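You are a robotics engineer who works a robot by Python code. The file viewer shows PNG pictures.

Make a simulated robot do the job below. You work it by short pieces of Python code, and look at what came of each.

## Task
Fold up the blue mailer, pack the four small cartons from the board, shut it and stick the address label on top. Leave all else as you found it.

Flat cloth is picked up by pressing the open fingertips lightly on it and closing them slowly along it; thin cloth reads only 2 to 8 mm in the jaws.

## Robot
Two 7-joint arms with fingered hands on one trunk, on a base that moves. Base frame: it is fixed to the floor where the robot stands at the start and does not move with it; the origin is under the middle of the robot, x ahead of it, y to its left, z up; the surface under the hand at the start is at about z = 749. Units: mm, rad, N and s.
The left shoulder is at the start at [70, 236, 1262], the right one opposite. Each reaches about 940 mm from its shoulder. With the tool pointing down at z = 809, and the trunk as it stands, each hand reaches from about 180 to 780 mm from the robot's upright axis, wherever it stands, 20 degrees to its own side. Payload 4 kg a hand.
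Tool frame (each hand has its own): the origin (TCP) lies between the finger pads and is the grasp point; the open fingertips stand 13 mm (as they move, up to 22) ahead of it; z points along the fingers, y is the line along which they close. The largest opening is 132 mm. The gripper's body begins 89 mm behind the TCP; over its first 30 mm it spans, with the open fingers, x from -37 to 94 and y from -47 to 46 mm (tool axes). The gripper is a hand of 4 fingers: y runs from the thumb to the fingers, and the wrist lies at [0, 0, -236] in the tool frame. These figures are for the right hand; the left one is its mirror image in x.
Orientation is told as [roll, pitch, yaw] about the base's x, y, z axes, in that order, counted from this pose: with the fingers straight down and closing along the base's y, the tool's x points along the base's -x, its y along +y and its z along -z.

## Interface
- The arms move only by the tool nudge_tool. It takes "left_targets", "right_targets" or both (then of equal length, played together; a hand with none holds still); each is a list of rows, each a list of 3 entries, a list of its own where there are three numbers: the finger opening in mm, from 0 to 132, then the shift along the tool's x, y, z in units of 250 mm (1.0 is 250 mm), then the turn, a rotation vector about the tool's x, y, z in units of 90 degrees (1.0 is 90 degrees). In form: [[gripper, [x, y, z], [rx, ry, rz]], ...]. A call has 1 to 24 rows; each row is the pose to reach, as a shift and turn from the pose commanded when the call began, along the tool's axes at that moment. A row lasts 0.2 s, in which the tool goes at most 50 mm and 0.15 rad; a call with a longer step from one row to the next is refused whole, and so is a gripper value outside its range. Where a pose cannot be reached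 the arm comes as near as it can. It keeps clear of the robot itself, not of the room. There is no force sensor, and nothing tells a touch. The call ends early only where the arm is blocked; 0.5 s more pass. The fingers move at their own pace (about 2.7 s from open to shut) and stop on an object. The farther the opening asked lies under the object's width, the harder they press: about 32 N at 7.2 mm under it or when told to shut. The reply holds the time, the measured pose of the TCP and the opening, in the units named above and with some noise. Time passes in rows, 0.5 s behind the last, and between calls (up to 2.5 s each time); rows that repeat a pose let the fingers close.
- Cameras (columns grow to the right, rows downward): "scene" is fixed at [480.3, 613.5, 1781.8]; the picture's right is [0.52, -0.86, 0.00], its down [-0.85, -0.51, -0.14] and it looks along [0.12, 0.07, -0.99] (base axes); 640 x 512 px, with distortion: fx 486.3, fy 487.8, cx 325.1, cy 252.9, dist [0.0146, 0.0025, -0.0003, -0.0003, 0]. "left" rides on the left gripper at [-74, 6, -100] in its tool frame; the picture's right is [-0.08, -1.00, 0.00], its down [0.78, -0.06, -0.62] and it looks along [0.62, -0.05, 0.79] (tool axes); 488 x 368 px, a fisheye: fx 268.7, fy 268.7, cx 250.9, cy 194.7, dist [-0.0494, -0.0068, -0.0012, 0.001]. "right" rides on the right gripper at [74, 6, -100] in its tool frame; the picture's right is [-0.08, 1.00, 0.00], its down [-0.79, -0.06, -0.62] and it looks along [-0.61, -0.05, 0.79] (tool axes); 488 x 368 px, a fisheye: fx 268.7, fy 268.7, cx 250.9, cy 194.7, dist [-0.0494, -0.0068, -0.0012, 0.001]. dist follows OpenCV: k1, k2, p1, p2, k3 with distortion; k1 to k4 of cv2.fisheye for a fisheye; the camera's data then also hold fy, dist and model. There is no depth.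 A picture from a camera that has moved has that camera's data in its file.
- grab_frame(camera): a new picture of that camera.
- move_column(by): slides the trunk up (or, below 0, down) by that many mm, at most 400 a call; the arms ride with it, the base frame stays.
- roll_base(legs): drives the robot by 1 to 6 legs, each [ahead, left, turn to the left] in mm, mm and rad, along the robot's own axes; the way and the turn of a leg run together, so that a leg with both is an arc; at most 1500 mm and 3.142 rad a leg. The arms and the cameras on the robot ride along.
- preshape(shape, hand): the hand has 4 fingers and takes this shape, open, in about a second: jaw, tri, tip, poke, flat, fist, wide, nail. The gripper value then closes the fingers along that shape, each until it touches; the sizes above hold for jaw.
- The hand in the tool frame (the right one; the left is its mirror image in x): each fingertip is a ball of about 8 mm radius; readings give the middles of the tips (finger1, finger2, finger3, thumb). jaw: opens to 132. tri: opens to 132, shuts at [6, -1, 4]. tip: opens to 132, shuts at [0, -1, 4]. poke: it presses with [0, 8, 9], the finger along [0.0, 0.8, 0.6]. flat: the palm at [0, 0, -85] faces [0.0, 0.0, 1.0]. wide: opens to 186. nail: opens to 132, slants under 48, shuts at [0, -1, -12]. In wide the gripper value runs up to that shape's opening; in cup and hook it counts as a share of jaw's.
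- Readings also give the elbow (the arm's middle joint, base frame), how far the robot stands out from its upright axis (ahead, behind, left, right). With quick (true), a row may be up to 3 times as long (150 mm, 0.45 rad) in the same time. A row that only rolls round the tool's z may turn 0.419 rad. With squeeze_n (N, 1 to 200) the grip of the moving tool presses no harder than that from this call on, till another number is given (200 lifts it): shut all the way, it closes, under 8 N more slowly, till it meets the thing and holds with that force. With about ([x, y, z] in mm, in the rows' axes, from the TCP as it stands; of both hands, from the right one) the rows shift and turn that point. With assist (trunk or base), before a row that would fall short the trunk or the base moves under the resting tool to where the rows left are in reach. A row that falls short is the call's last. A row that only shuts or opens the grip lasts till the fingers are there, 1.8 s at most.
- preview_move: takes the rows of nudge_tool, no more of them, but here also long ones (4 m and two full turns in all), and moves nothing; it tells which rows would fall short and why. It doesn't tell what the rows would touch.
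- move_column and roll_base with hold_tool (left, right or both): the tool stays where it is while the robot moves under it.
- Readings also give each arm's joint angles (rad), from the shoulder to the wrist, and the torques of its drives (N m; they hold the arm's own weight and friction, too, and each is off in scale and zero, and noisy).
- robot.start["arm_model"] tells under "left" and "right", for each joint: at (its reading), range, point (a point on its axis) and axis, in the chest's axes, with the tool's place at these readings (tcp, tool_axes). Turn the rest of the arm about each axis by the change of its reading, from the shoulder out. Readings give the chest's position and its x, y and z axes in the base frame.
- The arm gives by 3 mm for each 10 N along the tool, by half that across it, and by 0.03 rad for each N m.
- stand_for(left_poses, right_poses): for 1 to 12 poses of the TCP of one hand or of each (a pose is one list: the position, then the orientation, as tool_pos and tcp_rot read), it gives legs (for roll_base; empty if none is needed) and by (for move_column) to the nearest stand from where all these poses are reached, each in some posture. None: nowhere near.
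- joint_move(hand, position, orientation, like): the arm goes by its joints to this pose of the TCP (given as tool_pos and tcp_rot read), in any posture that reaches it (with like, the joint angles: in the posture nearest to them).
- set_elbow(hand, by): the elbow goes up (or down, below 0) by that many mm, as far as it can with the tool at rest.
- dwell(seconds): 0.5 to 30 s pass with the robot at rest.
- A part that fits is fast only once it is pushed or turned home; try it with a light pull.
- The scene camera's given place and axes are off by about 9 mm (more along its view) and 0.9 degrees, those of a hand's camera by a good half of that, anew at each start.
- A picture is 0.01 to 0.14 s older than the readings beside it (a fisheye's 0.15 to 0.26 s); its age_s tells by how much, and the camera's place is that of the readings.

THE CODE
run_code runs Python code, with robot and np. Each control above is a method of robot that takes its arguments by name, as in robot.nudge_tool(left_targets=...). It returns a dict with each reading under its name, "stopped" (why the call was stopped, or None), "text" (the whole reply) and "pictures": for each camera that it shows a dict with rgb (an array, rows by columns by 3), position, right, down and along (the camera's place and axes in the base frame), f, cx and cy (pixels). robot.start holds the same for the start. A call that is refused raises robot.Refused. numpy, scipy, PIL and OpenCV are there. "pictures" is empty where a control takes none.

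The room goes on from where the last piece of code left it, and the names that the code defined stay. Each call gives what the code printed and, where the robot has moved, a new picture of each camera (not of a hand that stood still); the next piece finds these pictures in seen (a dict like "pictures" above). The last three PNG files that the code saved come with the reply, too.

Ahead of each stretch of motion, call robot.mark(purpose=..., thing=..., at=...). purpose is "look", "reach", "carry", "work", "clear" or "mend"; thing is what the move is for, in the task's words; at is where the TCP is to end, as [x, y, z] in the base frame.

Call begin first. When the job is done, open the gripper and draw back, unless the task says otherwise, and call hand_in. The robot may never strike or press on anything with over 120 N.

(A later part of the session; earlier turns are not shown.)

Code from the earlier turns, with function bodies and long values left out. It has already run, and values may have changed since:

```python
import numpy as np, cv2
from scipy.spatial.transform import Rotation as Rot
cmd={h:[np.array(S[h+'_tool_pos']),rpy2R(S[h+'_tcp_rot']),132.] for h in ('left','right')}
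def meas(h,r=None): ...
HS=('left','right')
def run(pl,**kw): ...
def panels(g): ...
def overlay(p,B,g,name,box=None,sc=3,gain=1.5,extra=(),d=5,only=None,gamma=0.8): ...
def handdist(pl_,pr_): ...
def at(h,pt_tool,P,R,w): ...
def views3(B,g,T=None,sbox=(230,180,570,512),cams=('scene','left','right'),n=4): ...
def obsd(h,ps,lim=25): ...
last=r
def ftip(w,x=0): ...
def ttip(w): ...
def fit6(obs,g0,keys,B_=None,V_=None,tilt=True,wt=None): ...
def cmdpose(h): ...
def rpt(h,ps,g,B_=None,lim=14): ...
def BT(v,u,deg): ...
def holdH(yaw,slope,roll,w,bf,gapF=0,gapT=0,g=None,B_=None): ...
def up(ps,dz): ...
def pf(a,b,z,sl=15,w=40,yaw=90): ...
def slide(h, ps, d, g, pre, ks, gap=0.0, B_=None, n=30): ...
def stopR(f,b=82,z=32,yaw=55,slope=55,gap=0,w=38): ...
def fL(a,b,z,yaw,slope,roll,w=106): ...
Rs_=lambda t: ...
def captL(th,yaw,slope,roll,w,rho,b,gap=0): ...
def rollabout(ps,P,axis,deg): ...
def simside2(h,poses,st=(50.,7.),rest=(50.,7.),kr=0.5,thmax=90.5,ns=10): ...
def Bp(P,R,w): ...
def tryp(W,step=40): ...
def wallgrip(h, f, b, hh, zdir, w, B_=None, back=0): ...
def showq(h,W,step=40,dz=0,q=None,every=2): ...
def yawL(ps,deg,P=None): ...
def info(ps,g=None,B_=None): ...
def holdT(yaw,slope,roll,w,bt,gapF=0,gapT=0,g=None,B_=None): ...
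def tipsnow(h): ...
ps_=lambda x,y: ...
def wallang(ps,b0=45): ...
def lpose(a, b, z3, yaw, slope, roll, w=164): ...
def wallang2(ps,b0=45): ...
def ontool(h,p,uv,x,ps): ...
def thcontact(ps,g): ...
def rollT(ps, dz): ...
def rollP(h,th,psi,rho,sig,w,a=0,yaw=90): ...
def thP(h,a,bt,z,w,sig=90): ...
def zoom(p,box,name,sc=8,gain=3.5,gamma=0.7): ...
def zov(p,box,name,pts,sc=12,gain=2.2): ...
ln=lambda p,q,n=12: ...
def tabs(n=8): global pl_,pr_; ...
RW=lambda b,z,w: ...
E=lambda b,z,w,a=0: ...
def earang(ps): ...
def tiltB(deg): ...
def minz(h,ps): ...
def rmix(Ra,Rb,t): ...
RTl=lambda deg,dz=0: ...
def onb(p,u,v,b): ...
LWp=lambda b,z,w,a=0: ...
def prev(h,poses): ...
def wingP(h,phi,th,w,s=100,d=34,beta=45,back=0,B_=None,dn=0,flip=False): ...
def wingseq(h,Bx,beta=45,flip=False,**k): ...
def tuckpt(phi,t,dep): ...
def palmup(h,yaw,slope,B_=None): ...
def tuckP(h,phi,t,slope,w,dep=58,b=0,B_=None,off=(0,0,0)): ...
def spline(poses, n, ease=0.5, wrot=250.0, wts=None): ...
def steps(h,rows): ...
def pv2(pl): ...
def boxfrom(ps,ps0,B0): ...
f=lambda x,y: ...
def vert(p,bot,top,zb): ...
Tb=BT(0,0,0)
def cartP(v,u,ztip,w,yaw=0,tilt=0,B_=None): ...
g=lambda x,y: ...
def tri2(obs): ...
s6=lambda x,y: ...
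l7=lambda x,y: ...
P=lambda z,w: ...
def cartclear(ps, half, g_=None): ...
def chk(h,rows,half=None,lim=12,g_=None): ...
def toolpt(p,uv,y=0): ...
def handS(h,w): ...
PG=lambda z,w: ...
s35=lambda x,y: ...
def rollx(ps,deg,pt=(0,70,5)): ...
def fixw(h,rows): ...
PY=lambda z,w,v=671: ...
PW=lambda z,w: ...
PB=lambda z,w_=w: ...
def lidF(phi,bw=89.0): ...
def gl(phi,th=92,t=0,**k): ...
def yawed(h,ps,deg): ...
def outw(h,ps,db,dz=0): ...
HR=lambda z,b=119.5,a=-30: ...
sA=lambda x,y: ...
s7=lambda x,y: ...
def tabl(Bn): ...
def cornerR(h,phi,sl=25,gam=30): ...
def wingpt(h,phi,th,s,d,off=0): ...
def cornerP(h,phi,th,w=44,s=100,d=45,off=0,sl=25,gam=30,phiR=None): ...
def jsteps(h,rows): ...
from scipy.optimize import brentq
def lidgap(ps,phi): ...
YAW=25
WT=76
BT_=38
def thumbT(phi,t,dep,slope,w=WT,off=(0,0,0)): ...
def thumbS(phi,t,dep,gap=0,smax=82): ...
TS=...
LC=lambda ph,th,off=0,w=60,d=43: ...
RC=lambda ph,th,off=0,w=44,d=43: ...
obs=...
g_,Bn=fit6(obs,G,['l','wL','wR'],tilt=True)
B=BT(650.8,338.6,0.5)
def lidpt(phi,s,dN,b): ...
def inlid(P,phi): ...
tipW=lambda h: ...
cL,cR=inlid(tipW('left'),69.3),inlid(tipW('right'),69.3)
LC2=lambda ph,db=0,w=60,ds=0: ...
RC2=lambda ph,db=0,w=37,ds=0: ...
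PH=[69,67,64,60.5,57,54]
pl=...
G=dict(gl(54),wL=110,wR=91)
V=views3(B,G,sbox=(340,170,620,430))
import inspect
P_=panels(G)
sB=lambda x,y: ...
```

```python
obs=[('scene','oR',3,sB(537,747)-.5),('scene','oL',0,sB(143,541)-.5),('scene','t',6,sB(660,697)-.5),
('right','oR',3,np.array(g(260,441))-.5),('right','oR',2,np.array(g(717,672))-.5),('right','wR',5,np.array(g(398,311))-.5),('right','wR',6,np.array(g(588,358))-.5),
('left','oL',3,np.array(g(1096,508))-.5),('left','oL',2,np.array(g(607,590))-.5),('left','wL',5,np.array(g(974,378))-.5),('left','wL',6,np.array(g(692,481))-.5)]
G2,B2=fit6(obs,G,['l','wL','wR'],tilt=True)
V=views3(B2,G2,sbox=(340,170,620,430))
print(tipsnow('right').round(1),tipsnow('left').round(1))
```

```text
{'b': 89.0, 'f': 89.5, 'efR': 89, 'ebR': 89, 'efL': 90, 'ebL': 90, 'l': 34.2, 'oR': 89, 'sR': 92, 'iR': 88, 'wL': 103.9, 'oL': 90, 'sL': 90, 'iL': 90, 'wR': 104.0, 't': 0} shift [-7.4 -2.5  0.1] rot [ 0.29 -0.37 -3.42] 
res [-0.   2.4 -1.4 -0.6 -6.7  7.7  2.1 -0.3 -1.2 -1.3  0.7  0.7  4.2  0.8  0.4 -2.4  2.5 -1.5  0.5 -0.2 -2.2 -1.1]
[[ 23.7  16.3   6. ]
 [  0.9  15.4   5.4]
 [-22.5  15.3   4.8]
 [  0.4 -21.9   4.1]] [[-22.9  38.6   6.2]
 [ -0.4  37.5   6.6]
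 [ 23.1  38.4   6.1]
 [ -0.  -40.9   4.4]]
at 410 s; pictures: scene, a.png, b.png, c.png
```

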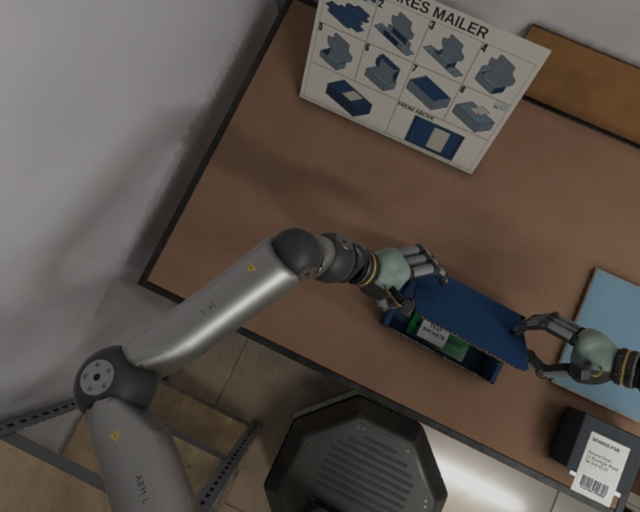

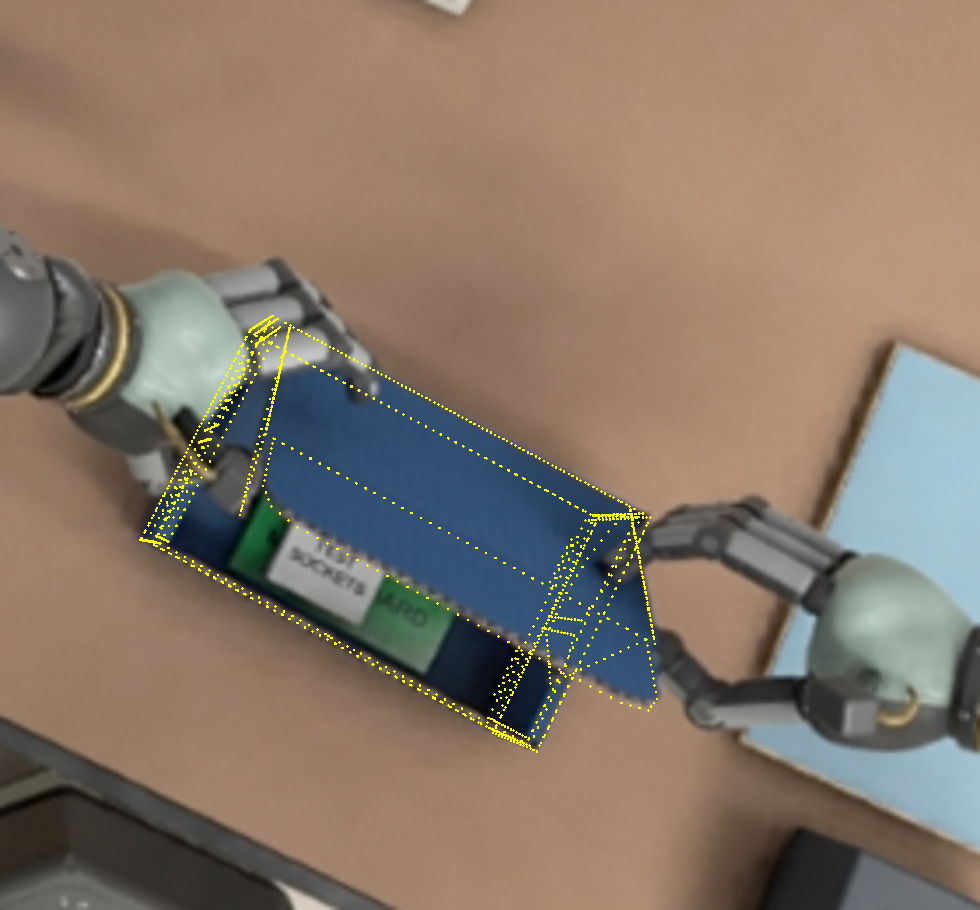

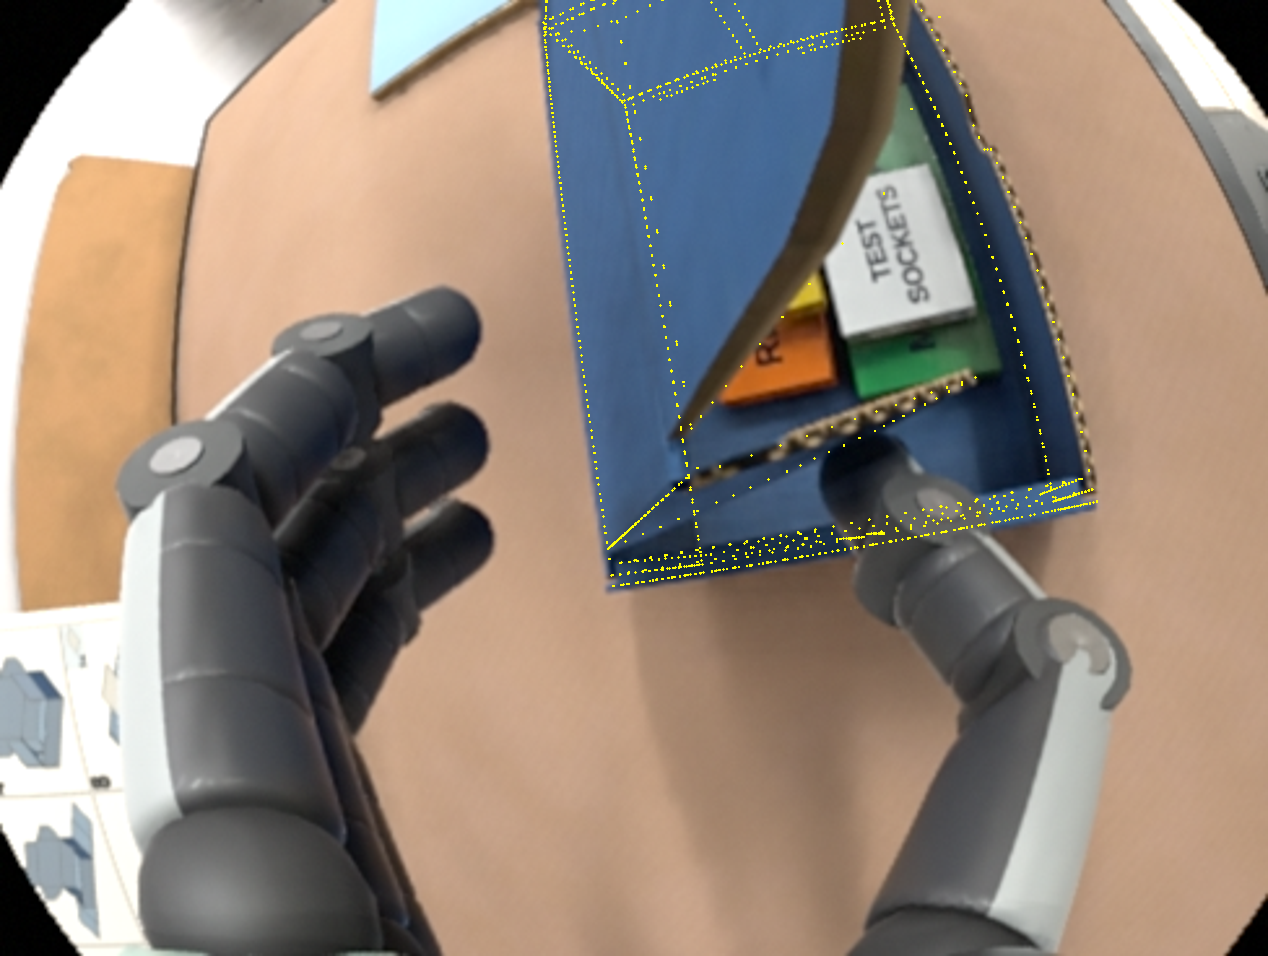

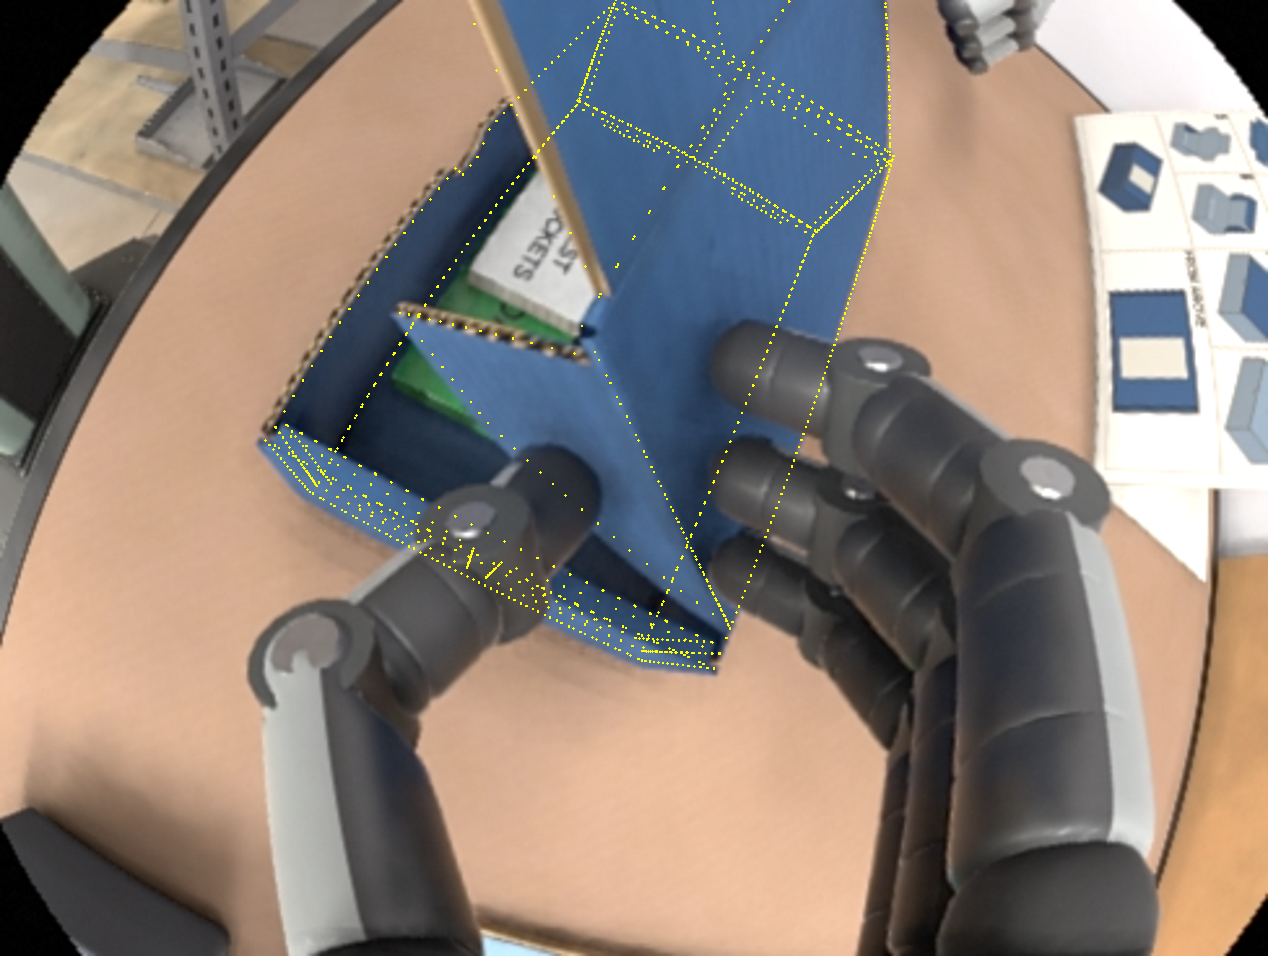

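```python
G2,B2=fit6(obs,G,['l','wL','wR'],tilt=False)
oT=Tb.inv(B2.o); yw=np.degrees(np.arctan2(*( (Tb.R.T@B2.R)[[1,0],0]))); print(oT,yw)
B=BT(oT[0],oT[1],yw); G=G2; ph0=91-G['l']
for h in ('left','right'):
    tp=tipsnow(h); W=cmd[h][0]+tp@cmd[h][1].T
    print(h,[inlid(p,ph0).round(1).tolist() for p in W], [B.inv(p).round(1).tolist() for p in W])
def rotlid(ps,p0,p1,k=1.0,tip=None):
    Hh,S,N=lidF(p0); Q=B.R@Rot.from_rotvec([0,-np.radians(p0-p1),0]).as_matrix()@B.R.T; Qk=B.R@Rot.from_rotvec([0,-k*np.radians(p0-p1),0]).as_matrix()@B.R.T
    c=B.p(Hh); tip=np.zeros(3) if tip is None else np.array(tip); T=ps[0]+ps[1]@tip; T2=c+Q@(T-c); R2=Qk@ps[1]
    return (T2-R2@tip,R2,ps[2])
tR=tipsnow('right'); tL=tipsnow('left')
for ph in (ph0,48,41,38):
    a=rotlid(cmd['left'],ph0,ph,0.45,tL[3]); b=rotlid(cmd['right'],ph0,ph)
    print(ph,'L',B.inv(a[0]+a[1]@tL[3]).round(),inlid(a[0]+a[1]@tL[3],ph).round(),rpt('left',a,gl(ph,104)),'\n   R',B.inv(b[0]+b[1]@tR[3]).round(),inlid(b[0]+b[1]@tR[3],ph).round(),rpt('right',(b[0],b[1],21),gl(ph,104)))
```

```text
{'b': 89.0, 'f': 89.5, 'efR': 89, 'ebR': 89, 'efL': 90, 'ebL': 90, 'l': 34.5, 'oR': 89, 'sR': 92, 'iR': 88, 'wL': 103.9, 'oL': 90, 'sL': 90, 'iL': 90, 'wR': 104.1, 't': 0} shift [-7.8 -3.3  0. ] rot [ 0.   -0.   -3.49] 
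res [ 0.6  2.8 -0.9 -0.1 -7.2  7.4  1.5 -0.3 -1.5 -0.7  0.7  0.7  4.5  0.4 -0.1 -2.9  2.7 -2.2 -0.   0.  -1.8 -0.4]
[642.99925933 335.21826634   0.00003595] -2.9912258797380127
left [[105.8, -32.0, 72.6], [89.7, -32.9, 88.2], [73.2, -35.9, 104.8], [96.8, 43.2, 105.8]] [[40.7, 72.6, 181.7], [50.3, 88.2, 168.7], [61.9, 104.8, 156.7], [-17.1, 105.8, 132.7]]
right [[101.8, -9.1, -80.9], [82.1, -9.9, -92.3], [61.8, -11.6, -103.8], [88.1, 22.8, -109.2]] [[23.8, -80.9, 165.7], [35.4, -92.3, 149.7], [48.0, -103.8, 133.7], [4.7, -109.2, 136.7]]
56.5 L [-17. 106. 133.] [ 97.  43. 106.] thtip/wL:0 cam/t:13 
   R [   5. -109.  137.] [  88.   23. -109.] thtip/wR:-2 f1tip/l:2
48 L [-25. 106. 119.] [ 97.  43. 106.] thtip/wL:0 
   R [  -4. -109.  126.] [  88.   23. -109.] thtip/wR:-2 f1tip/l:2
41 L [-29. 106. 107.] [ 97.  43. 106.] thtip/wL:0 
   R [  -9. -109.  116.] [  88.   23. -109.] thtip/wR:-2 f1tip/l:2
38 L [-31. 106. 101.] [ 97.  43. 106.] thtip/wL:0 
   R [ -11. -109.  112.] [  88.   23. -109.] thtip/wR:-2 f1tip/l:2
at 410 s; pictures: scene
```

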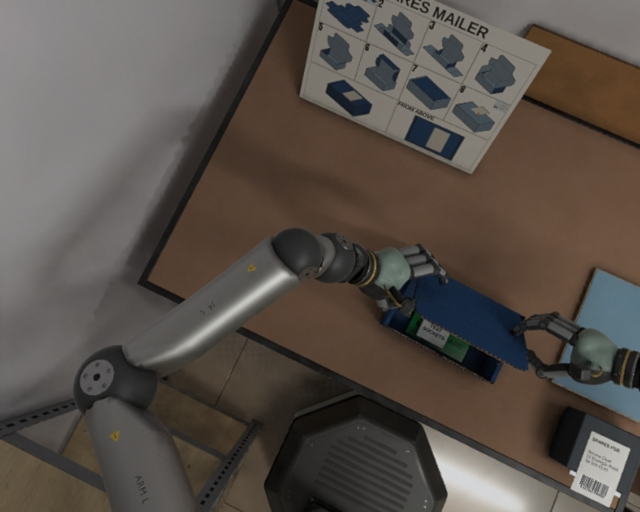

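```python
n=9; u=np.arange(1,n+1)/n; u=0.5*u+0.5*(3*u**2-2*u**3); phs=ph0+(41-ph0)*u
pl={'left':[rotlid(cmd['left'],ph0,p,0.45,tL[3]) for p in phs],'right':[rotlid(cmd['right'],ph0,p) for p in phs]}
ok=pv2(pl); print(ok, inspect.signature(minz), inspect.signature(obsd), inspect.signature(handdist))
print('minz',minz('right',pl['right'][-1]),minz('left',pl['left'][-1]))
jsteps('right',pl['right'][::4]); jsteps('left',pl['left'][::4])
assert ok
robot.mark(purpose='work',thing='lid of the blue mailer',at=pl['right'][-1][0].round().tolist())
last=run(pl)
G=gl(41,104); V=views3(B,G,sbox=(340,170,620,430))
print(tipsnow('right').round(1))
```

```text
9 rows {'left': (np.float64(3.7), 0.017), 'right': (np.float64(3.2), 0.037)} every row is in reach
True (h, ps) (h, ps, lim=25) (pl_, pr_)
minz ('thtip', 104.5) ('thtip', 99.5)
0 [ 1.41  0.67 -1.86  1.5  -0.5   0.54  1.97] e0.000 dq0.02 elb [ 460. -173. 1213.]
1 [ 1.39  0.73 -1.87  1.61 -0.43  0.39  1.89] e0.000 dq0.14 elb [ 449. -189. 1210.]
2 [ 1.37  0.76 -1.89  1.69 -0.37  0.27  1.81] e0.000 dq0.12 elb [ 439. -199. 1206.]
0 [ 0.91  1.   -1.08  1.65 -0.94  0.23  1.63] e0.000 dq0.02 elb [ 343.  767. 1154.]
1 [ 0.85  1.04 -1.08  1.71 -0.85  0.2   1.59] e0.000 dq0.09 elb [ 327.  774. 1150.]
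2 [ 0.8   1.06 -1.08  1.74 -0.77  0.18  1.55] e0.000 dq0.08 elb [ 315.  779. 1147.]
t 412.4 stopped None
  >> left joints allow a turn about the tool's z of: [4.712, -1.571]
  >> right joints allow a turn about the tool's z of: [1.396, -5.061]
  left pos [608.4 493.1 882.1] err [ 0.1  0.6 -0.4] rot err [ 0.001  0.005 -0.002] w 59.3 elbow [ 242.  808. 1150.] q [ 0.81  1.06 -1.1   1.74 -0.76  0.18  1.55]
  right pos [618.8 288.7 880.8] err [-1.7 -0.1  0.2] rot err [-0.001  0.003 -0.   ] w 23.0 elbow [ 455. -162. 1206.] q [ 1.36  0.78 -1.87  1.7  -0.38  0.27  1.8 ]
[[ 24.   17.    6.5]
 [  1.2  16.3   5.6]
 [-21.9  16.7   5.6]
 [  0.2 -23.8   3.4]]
at 412 s; pictures: scene, right, left, a.png, b.png, c.png
```

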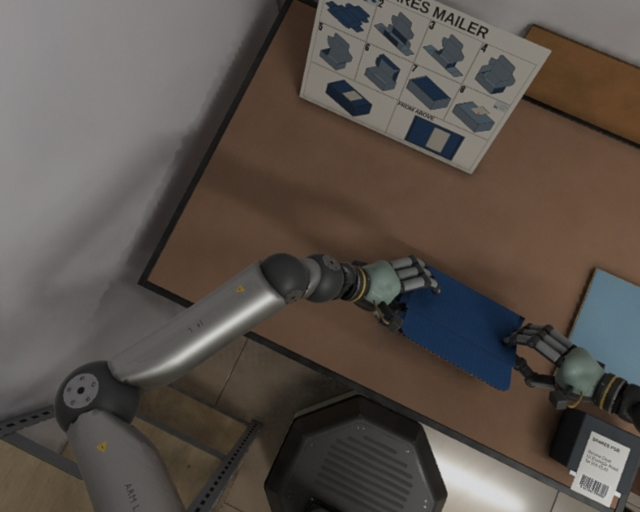

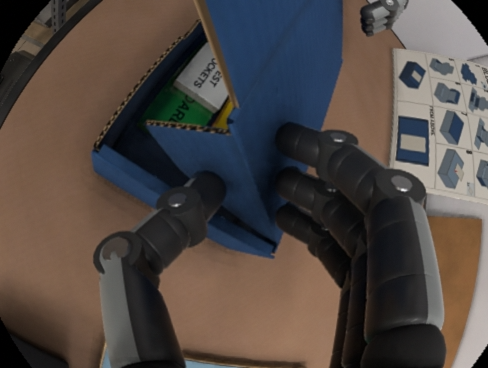

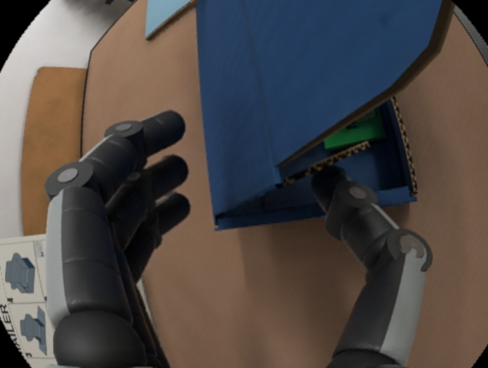

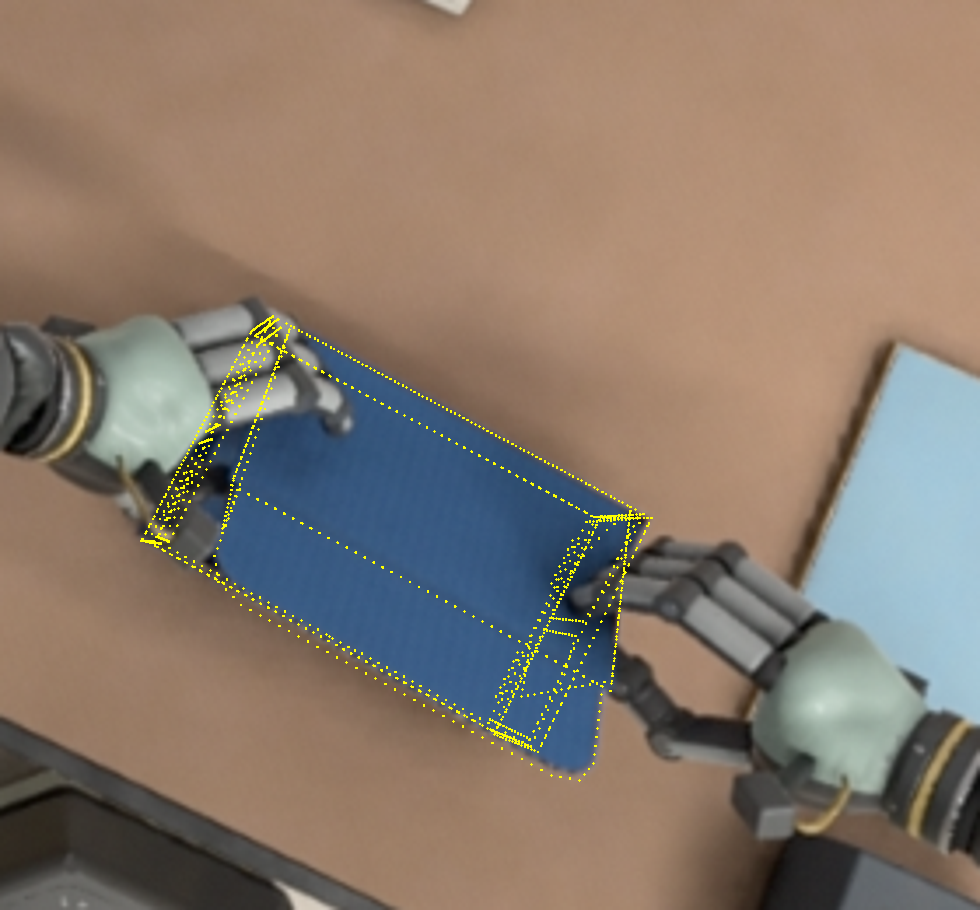

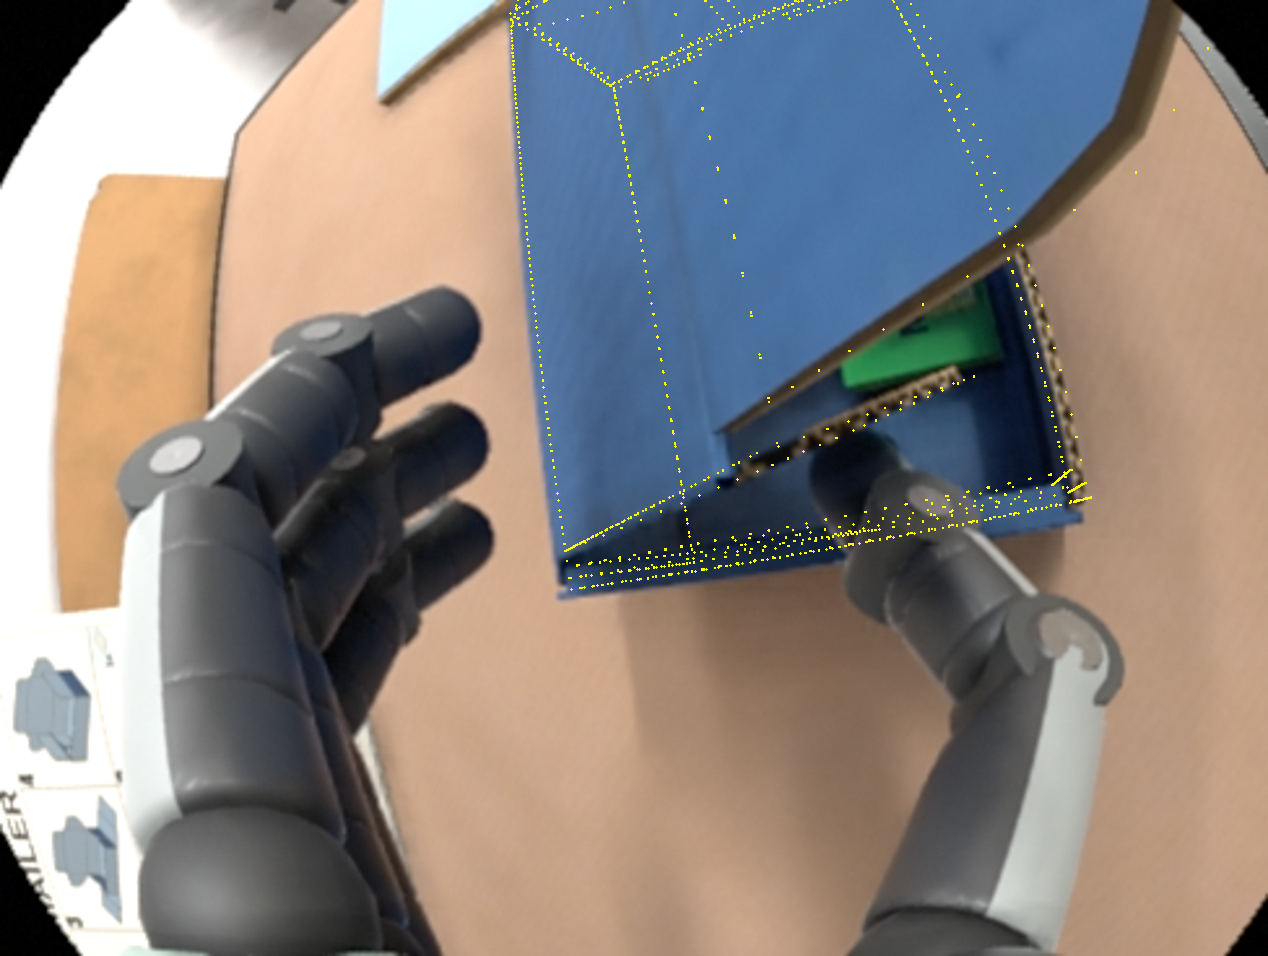

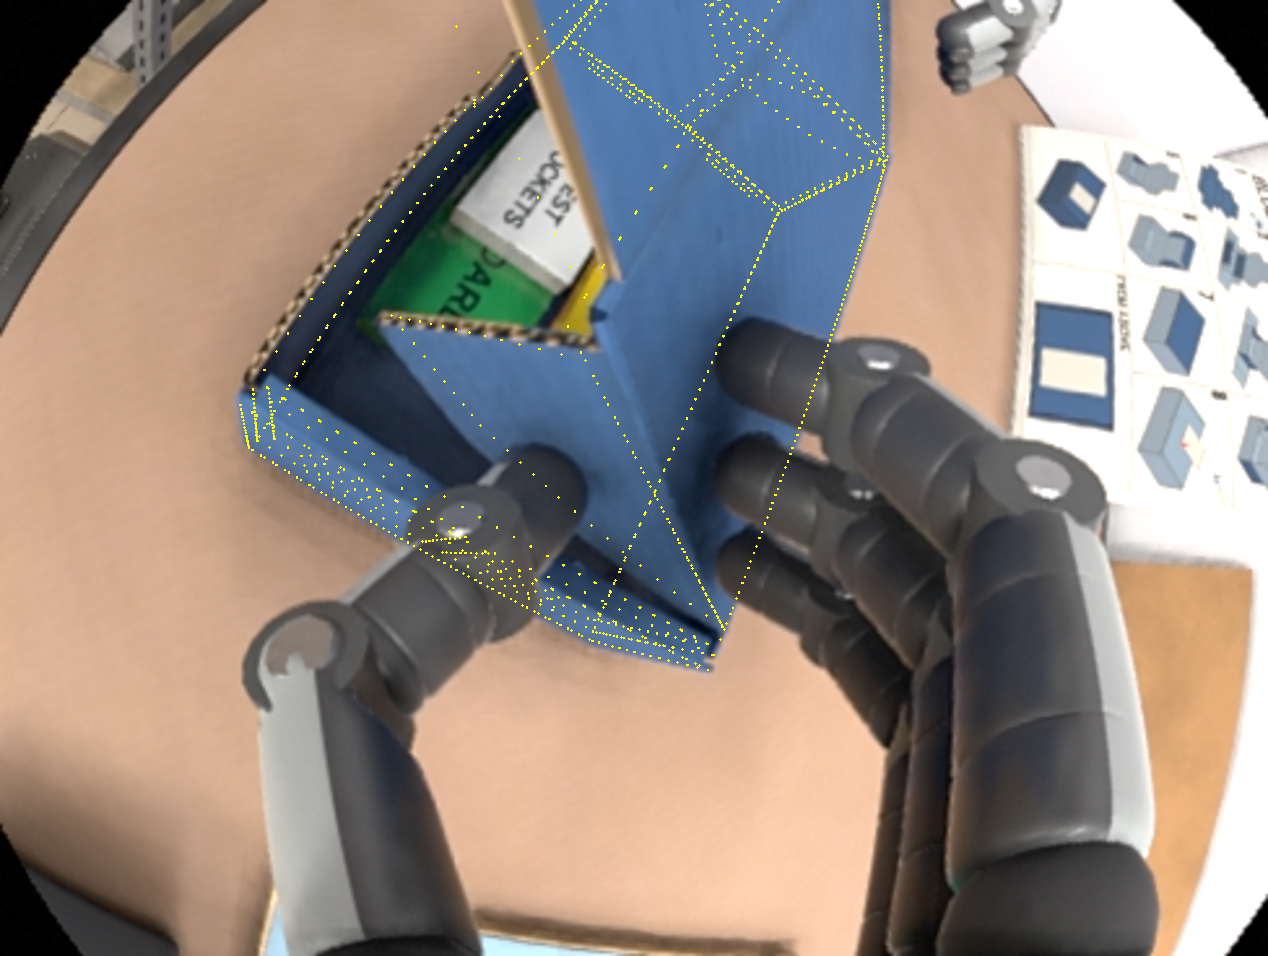

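```python
gg=lambda x,y:np.array(g(x,y))-.5
obs=[('scene','oL',0,sB(141,541)-.5),('scene','t',6,sB(597,762)-.5),
('right','oR',3,gg(238,398)),('right','oR',2,gg(712,672)),('right','wR',5,gg(380,319)),('right','wR',6,gg(601,346)),
('left','oL',3,gg(1081,519)),('left','oL',2,gg(558,597)),('left','wL',5,gg(960,373)),('left','wL',6,gg(724,481))]
obs=[o for o in obs if not(o[0]=='scene' and o[1]=='t')]
G2,B2=fit6(obs,G,['l','wL','wR'],tilt=False); print(tabl(B2))
for h in ('left','right'):
    tp=tipsnow(h); W=cmd[h][0]+tp@cmd[h][1].T
    print(h,[B2.inv(p).round(1).tolist() for p in W])
print(TS,YAW,WT,BT_)
```

```text
{'b': 89.0, 'f': 89.5, 'efR': 89, 'ebR': 89, 'efL': 90, 'ebL': 90, 'l': 49.3, 'oR': 89, 'sR': 92, 'iR': 88, 'wL': 106.9, 'oL': 90, 'sL': 90, 'iL': 90, 'wR': 99.6, 't': 0} shift [0.9 1.8 0. ] rot [-0.   -0.   -0.79] 
res [-0.9 -3.5  2.3 -1.9 -1.9 -2.1  1.1  0.9 -0.4  0.2  0.7 -2.8  2.8 -1.6 -0.9  0.4 -0.1 -0.5]
(array([644. , 336.9, 749.3]), np.float64(-3.78))
left [[19.8, 71.8, 162.7], [31.2, 87.5, 150.7], [44.6, 103.2, 139.7], [-30.4, 103.1, 107.7]]
right [[2.1, -81.8, 149.7], [17.8, -93.2, 137.7], [34.5, -103.6, 125.7], [-9.7, -112.5, 115.7]]
[(41, 0, 63), (41, 15, 62.5), (41, 30, 62), (41, 45, 61), (41, 60, 60), (40, 75, 58), (38, 88, 56), (35.5, 99, 54), (33, 108, 52), (31, 113, 50), (28, 111, 46), (24, 105, 40)] 25 76 38
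at 412 s; pictures: scene
```

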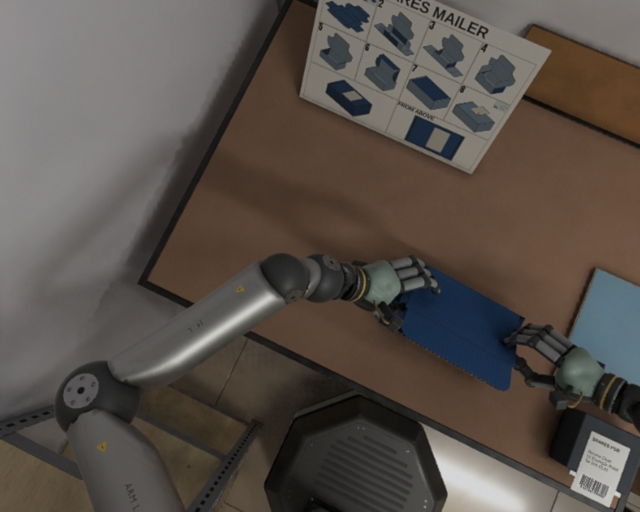

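```python
B=BT(644.0,336.9,-3.78); G=G2
Rc=cmd['right']; f1now=Rc[0]+Rc[1]@tipsnow('right')[0]; print('f1',inlid(f1now,41.7).round(1))
def Rhold(thumb,phi,f1sb,R_ref,wguess=60):
    F=B.p(lidpt(phi,f1sb[0],-9.3,f1sb[1])); T=B.p(*thumb)
    w=brentq(lambda w:np.linalg.norm(np.array(ftip(w,23))-np.array(ttip(w)))-np.linalg.norm(F-T),5,150)
    d0=R_ref@(np.array(ftip(w,23))-np.array(ttip(w))); d1=F-T
    ax=np.cross(d0,d1); ang=np.arctan2(np.linalg.norm(ax),d0@d1); R_=Rot.from_rotvec(ax/np.linalg.norm(ax)*ang).as_matrix()@R_ref
    return at('right',ttip(w),T,R_,w),np.degrees(ang)
for a in (-20,-30,-40):
    ps,ang=Rhold((a,-118.5,79),41,(102,-82),Rc[1])
    print(a,'w',round(ps[2],1),'rot',round(ang,1),[inlid(ps[0]+ps[1]@np.array(ftip(ps[2],x)),41).round(1).tolist() for x in (23,0,-23)],'z',(B.R.T@ps[1][:,2]).round(2),rpt('right',ps,gl(41,88)),'|',obsd('right',ps,40),minz('right',ps))
```

```text
f1 [101.7  -8.4 -81.7]
-20 w 61.2 rot 16.8 [[102.0, -9.3, -82.0], [81.0, -14.9, -89.5], [60.0, -20.5, -97.0]] z [ 0.11  0.88 -0.47] thtip/sR:-6 thtip/oR:-6 thtip/iR:-2 f1tip/l:0 thtip/wR:1 thtip/efR:1 |  ('thtip', 71.0)
-30 w 64.4 rot 12.4 [[102.0, -9.3, -82.0], [81.0, -12.8, -90.6], [59.9, -16.3, -99.2]] z [ 0.11  0.87 -0.48] thtip/sR:-6 thtip/oR:-6 thtip/iR:-2 thtip/efR:-2 f1tip/l:-0 thtip/wR:0 |  ('thtip', 71.0)
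-40 w 68.8 rot 9.9 [[102.0, -9.3, -82.0], [81.1, -10.9, -91.5], [60.2, -12.6, -101.0]] z [ 0.12  0.86 -0.5 ] thtip/sR:-6 thtip/oR:-6 thtip/iR:-2 thtip/efR:-2 f1tip/l:-0 thtip/wR:2 |  ('thtip', 71.0)
at 412 s; pictures: scene
```

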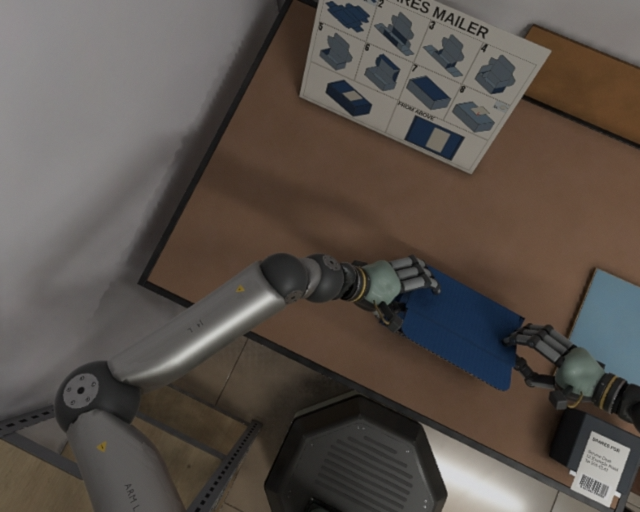

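```python
Rw=[Rhold(t_,p_,(102,-82),Rc[1])[0] for t_,p_ in (((-9.7,-112.5,115.7),41.7),((-16,-120,108),41.5),((-29,-120.5,93),41.2),((-34,-119,79),41))]
for ps in Rw: print(B.inv(ps[0]).round(1),round(ps[2],1))
print('now',B.inv(Rc[0]).round(1))
RH=Rw[-1]
SW=[]
for i,(ph,t_,dep) in enumerate(TS):
    YAW=float(np.interp(t_ if i<10 else 113,[0,45,100],[25,25,15])); BT_=float(np.interp(t_ if i<10 else 113,[0,45,100],[38,38,20]))
    ps,sl=thumbS(ph,t_,dep,smax=77); SW.append(ps)
    print((ph,t_,dep),'sl',round(sl,1),'gap',round(lidgap(ps,ph),1),B.inv(ps[0]).round(),rpt('left',ps,gl(ph,88,t_),lim=10),'|',handdist(ps,RH),'| R:',rpt('right',RH,gl(ph,88,t_),lim=0.1))
YAW,BT_=25,38
```

```text
[   5.3 -105.5  130.7] 24.0
[   2.4 -108.9  127.2] 37.1
[  -4.7 -109.4  118.7] 53.7
[  -7.3 -108.5  111.5] 66.3
now [   7.  -105.   131.3]
(41, 0, 63) sl 77 gap 63.4 [-33.  19. 230.] thtip/t:-0 | ('f1tip', 'f1', 85) | R: thtip/oR:-6 thtip/sR:-6 thtip/iR:-2 thtip/efR:-2 f1tip/l:-0
(41, 15, 62.5) sl 77 gap 46.9 [-43.  19. 218.] thtip/t:-0 | ('f1tip', 'f1', 78) | R: thtip/oR:-6 thtip/sR:-6 thtip/iR:-2 thtip/efR:-2 f1tip/l:-0
(41, 30, 62) sl 77 gap 31.2 [-50.  19. 203.] thtip/t:-0 | ('f1tip', 'f1', 70) | R: thtip/oR:-6 thtip/sR:-6 thtip/iR:-2 thtip/efR:-2 f1tip/l:-0
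(41, 45, 61) sl 77 gap 17.6 [-53.  19. 187.] thtip/t:0 | ('f1tip', 'f1tip', 61) | R: thtip/oR:-6 thtip/sR:-6 thtip/iR:-2 thtip/efR:-2 f1tip/l:-0
(41, 60, 60) sl 77 gap 8.6 [-50.  16. 171.] thtip/t:-0 f1tip/l:9 | ('f1tip', 'f1tip', 51) | R: thtip/oR:-6 thtip/sR:-6 thtip/iR:-2 thtip/efR:-2 f1tip/l:-0
(40, 75, 58) sl 77 gap 3.2 [-44.  13. 154.] thtip/t:-0 f1tip/l:3 | ('f1tip', 'f1tip', 43) | R: thtip/oR:-6 thtip/sR:-6 thtip/iR:-2 thtip/efR:-2
(38, 88, 56) sl 77 gap 0.8 [-37.  10. 139.] thtip/t:0 f1tip/l:1 | ('f1', 'f1tip', 40) | R: thtip/oR:-6 thtip/sR:-6 thtip/iR:-2 thtip/efR:-2
(35.5, 99, 54) sl 77 gap 0.3 [-29.   8. 127.] thtip/t:0 f1tip/l:0 | ('f1', 'f1tip', 39) | R: thtip/oR:-6 thtip/sR:-6 thtip/iR:-2 thtip/efR:-2
(33, 108, 52) sl 77 gap 0.3 [-23.   8. 119.] thtip/t:0 f1tip/l:0 | ('f1', 'f1tip', 40) | R: thtip/oR:-6 thtip/sR:-6 thtip/iR:-2 thtip/efR:-2
(31, 113, 50) sl 77 gap 0.9 [-19.   8. 114.] thtip/t:0 f1tip/l:1 | ('f1', 'f1tip', 41) | R: thtip/oR:-6 thtip/sR:-6 thtip/iR:-2 thtip/efR:-2
(28, 111, 46) sl 77 gap 1.1 [-21.   8. 111.] thtip/t:-0 f1tip/l:1 | ('f1', 'f1tip', 40) | R: thtip/oR:-6 thtip/sR:-6 thtip/iR:-2 thtip/efR:-2
(24, 105, 40) sl 77 gap 1.7 [-26.   8. 109.] thtip/t:-0 f1tip/l:2 thtip/f:9 | ('f1', 'f1tip', 39) | R: thtip/oR:-6 thtip/sR:-6 thtip/iR:-2 thtip/efR:-2
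at 412 s; pictures: none, as the robot has not moved
```

```python
Lc=cmd['left']; Hh,S_,N_=lidF(41)
def shB(ps,d): return (ps[0]+B.R@np.array(d,float),ps[1],ps[2])
Lpre=shB(SW[0],-14*N_)
thL=lambda ps:B.inv(ps[0]+ps[1]@np.array(ttip(ps[2])))
print(thL(Lc).round(),thL(Lpre).round(),np.degrees(Rot.from_matrix(Lpre[1]@Lc[1].T).magnitude()))
def mixp(f,T,w): return at('left',ttip(w),B.p(*T),rmix(Lc[1],Lpre[1],f),w)
Lw=[Lc,mixp(0.0,(-30,124,110),60),mixp(0.15,(-32,140,140),64),mixp(0.45,(-45,135,195),70),mixp(0.8,(-62,90,228),76),Lpre]
nR=12
Lease=spline(Lw[:2],nR,ease=0.5)
Lup=spline(Lw[1:],16,ease=0.6)
Rgo=spline([(Rc[0],Rc[1],23.0)]+Rw[1:],nR,ease=0.0,wts=[14,17,13])
print([round(r[2],1) for r in Rgo])
for i,ps in enumerate(Lup): print(i,thL(ps).round(),rpt('left',ps,gl(41,88),lim=20),obsd('left',ps,40))
for i,ps in enumerate(Rgo): print(i,B.inv(ps[0]+ps[1]@np.array(ttip(ps[2]))).round(),inlid(ps[0]+ps[1]@np.array(ftip(ps[2],23)),41).round(1),rpt('right',ps,gl(41,88),lim=3))
jsteps('left',(Lease[-1:]+Lup+SW))
```

```text
[-31. 104. 108.] [-65.  38. 226.] 39.5556686447589
Traceback (most recent call last):
  File "code338", line 12, in <module>
    Rgo=spline([(Rc[0],Rc[1],23.0)]+Rw[1:],nR,ease=0.0,wts=[14,17,13])
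  File "code281", line 9, in spline
    s=np.cumsum(d); s/=s[-1]; u=np.arange(1,n+1)/n; u=np.clip((1-ease)*u+ease*(3*u**2-2*u**3),0,1)
                    ^^^^^^^^
numpy._core._exceptions._UFuncOutputCastingError: Cannot cast ufunc 'divide' output from dtype('float64') to dtype('int64') with casting rule 'same_kind'
at 412 s; pictures: none, as the robot has not moved
```

```python
Rgo=spline([(Rc[0],Rc[1],23.0)]+Rw[1:],nR,ease=0.0,wts=[14.,17.,16.])
print([round(r[2],1) for r in Rgo])
for i,ps in enumerate(Lup): print(i,thL(ps).round(),rpt('left',ps,gl(41,88),lim=20),obsd('left',ps,40))
for i,ps in enumerate(Rgo): print(i,B.inv(ps[0]+ps[1]@np.array(ttip(ps[2]))).round(),inlid(ps[0]+ps[1]@np.array(ftip(ps[2],23)),41).round(1),rpt('right',ps,gl(41,88),lim=3))
jsteps('left',(Lease[-1:]+Lup+SW))
```

```text
[26.9, 30.9, 34.8, 38.7, 42.6, 46.4, 50.2, 54.0, 57.1, 60.1, 63.2, 66.3]
0 [-30. 128. 116.] thtip/wL:11 
1 [-31. 134. 124.] thtip/wL:17 
2 [-32. 139. 134.]  
3 [-33. 140. 147.]  
4 [-36. 140. 162.]  
5 [-40. 138. 179.]  
6 [-44. 136. 193.]  
7 [-49. 129. 205.]  
8 [-54. 117. 216.] thtip/t:18 
9 [-59. 103. 224.] thtip/t:17 
10 [-62.  89. 228.] thtip/t:17 
11 [-63.  77. 229.] thtip/t:18 
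12 [-64.  64. 229.] thtip/t:17 
13 [-64.  54. 229.] thtip/t:16 
14 [-65.  45. 227.] thtip/t:15 
15 [-65.  38. 226.] thtip/t:14 
0 [ -10. -114.  114.] [101.3 -12.2 -82.7] thtip/wR:-3 f1tip/l:3
1 [ -12. -117.  112.] [101.5 -11.6 -82.8] thtip/wR:-0 f1tip/l:2
2 [ -15. -119.  110.] [101.8 -10.8 -82.5] f1tip/l:2 thtip/wR:2
3 [ -17. -120.  107.] [102.  -10.3 -82. ] f1tip/l:1
4 [ -20. -120.  103.] [102.2 -10.1 -81.9] f1tip/l:1
5 [ -24. -121.  100.] [102.3  -9.8 -81.9] f1tip/l:0
6 [ -27. -121.   96.] [102.2  -9.5 -81.9] f1tip/l:0
7 [ -29. -120.   93.] [102.   -9.6 -82. ] f1tip/l:0 thtip/wR:3
8 [ -31. -120.   89.] [102.   -9.3 -82. ] f1tip/l:0 thtip/wR:2
9 [ -32. -120.   86.] [102.1  -9.2 -82. ] f1tip/l:-0 thtip/oR:1 thtip/sR:1 thtip/wR:2
10 [ -33. -120.   82.] [102.1  -9.1 -82. ] thtip/oR:-2 thtip/sR:-2 f1tip/l:-0 thtip/iR:0 thtip/wR:1 thtip/efR:2
11 [ -34. -119.   79.] [102.   -9.3 -82. ] thtip/oR:-6 thtip/sR:-6 thtip/iR:-2 thtip/efR:-2 f1tip/l:-0 thtip/wR:1
0 [ 0.81  1.09 -1.09  1.71 -0.77  0.23  1.52] e0.000 dq0.05 elb [ 311.  784. 1157.]
1 [ 0.83  1.1  -1.09  1.73 -0.79  0.22  1.53] e0.000 dq0.02 elb [ 311.  785. 1161.]
2 [ 0.85  1.1  -1.09  1.74 -0.83  0.2   1.55] e0.000 dq0.04 elb [ 312.  787. 1167.]
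3 [ 0.89  1.11 -1.08  1.76 -0.87  0.17  1.58] e0.000 dq0.05 elb [ 314.  788. 1173.]
4 [ 0.93  1.11 -1.08  1.79 -0.93  0.13  1.61] e0.000 dq0.06 elb [ 318.  788. 1179.]
5 [ 0.98  1.1  -1.07  1.83 -1.01  0.08  1.67] e0.000 dq0.07 elb [ 325.  787. 1186.]
6 [ 1.04  1.09 -1.07  1.87 -1.09  0.04  1.73] e0.000 dq0.08 elb [ 334.  784. 1193.]
7 [ 1.09  1.06 -1.07  1.91 -1.18 -0.01  1.8 ] e0.000 dq0.09 elb [ 345.  779. 1199.]
8 [ 1.15  1.02 -1.08  1.94 -1.27 -0.06  1.88] e0.000 dq0.09 elb [ 360.  770. 1204.]
9 [ 1.21  0.95 -1.1   1.96 -1.37 -0.1   1.98] e0.000 dq0.10 elb [ 380.  757. 1209.]
10 [ 1.28  0.88 -1.14  1.98 -1.45 -0.13  2.08] e0.000 dq0.10 elb [ 402.  740. 1218.]
11 [ 1.41  0.83 -1.29  1.98 -1.44 -0.13  2.18] e0.000 dq0.15 elb [ 422.  725. 1243.]
12 [ 1.48  0.77 -1.37  1.98 -1.45 -0.13  2.24] e0.000 dq0.08 elb [ 436.  710. 1256.]
13 [ 1.53  0.72 -1.44  1.97 -1.45 -0.13  2.3 ] e0.000 dq0.07 elb [ 449.  695. 1268.]
14 [ 1.57  0.67 -1.49  1.96 -1.45 -0.12  2.34] e0.000 dq0.05 elb [ 459.  681. 1277.]
15 [ 1.6   0.62 -1.52  1.95 -1.45 -0.12  2.37] e0.000 dq0.04 elb [ 467.  668. 1284.]
16 [ 1.61  0.59 -1.55  1.94 -1.45 -0.12  2.4 ] e0.000 dq0.03 elb [ 473.  658. 1288.]
17 [ 1.59  0.6  -1.56  1.97 -1.44 -0.14  2.42] e0.000 dq0.03 elb [ 471.  661. 1282.]
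18 [ 1.57  0.61 -1.57  2.   -1.42 -0.17  2.44] e0.000 dq0.04 elb [ 470.  664. 1275.]
19 [ 1.55  0.62 -1.59  2.02 -1.41 -0.21  2.44] e0.000 dq0.03 elb [ 468.  666. 1267.]
20 [ 1.52  0.62 -1.6   2.02 -1.38 -0.24  2.43] e0.000 dq0.03 elb [ 468.  666. 1258.]
21 [ 1.49  0.6  -1.62  1.99 -1.37 -0.28  2.47] e0.000 dq0.04 elb [ 471.  660. 1249.]
22 [ 1.46  0.58 -1.64  1.95 -1.35 -0.31  2.49] e0.000 dq0.04 elb [ 474.  653. 1239.]
23 [ 1.44  0.55 -1.65  1.9  -1.33 -0.34  2.5 ] e0.000 dq0.05 elb [ 476.  646. 1231.]
24 [ 1.42  0.53 -1.66  1.85 -1.31 -0.36  2.51] e0.000 dq0.05 elb [ 479.  640. 1224.]
25 [ 1.41  0.52 -1.67  1.82 -1.29 -0.36  2.48] e0.000 dq0.04 elb [ 479.  637. 1220.]
26 [ 1.4   0.52 -1.67  1.8  -1.27 -0.37  2.47] e0.000 dq0.02 elb [ 480.  635. 1218.]
27 [ 1.4   0.52 -1.68  1.8  -1.27 -0.37  2.47] e0.000 dq0.01 elb [ 479.  636. 1216.]
28 [ 1.39  0.52 -1.68  1.82 -1.27 -0.38  2.48] e0.000 dq0.01 elb [ 478.  637. 1215.]
at 412 s; pictures: none, as the robot has not moved
```

```python
ask=[41,41,41,41,44.5,48,51.5,55,58.5,62,66.3,66.3]
pl={'left':Lease,'right':[(p,R_,float(w)) for (p,R_,_),w in zip(Rgo,ask)]}
ok=pv2(pl); assert ok
robot.mark(purpose='work',thing='lid of the blue mailer',at=RH[0].round().tolist())
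last=run(pl)
G=gl(41,88); V=views3(B,G,sbox=(340,170,620,430))
tp=tipsnow('right'); print(tp.round(1),[B.inv(cmd['right'][0]+cmd['right'][1]@p).round(1).tolist() for p in tp])
```

```text
12 rows {'left': (np.float64(2.1), 0.0), 'right': (np.float64(2.8), 0.029)} every row is in reach
t 415.3 stopped None
  >> left joints allow a turn about the tool's z of: [4.712, -1.571]
  >> right joints allow a turn about the tool's z of: [1.571, -4.887]
  left pos [608.4 511.7 884.5] err [-0.2 -1.  -0.5] rot err [-0.001  0.005 -0.004] w 58.8 elbow [ 237.  810. 1157.] q [ 0.81  1.09 -1.09  1.72 -0.78  0.22  1.52]
  right pos [607.5 284.9 866.4] err [ 1.2 -0.1  5.6] rot err [0.003 0.004 0.003] w 64.5 elbow [ 427. -184. 1176.] q [ 1.2   0.84 -1.86  1.72 -0.15  0.27  1.63]
[[ 24.2  45.    5.6]
 [  0.1  42.3   5.4]
 [-22.7  40.9   6.5]
 [  0.6 -38.8   3.3]] [[3.1, -79.8, 152.7], [19.8, -90.2, 138.7], [36.6, -98.6, 125.7], [-31.8, -117.9, 82.7]]
at 415 s; pictures: scene, right, left, a.png, b.png, c.png
```

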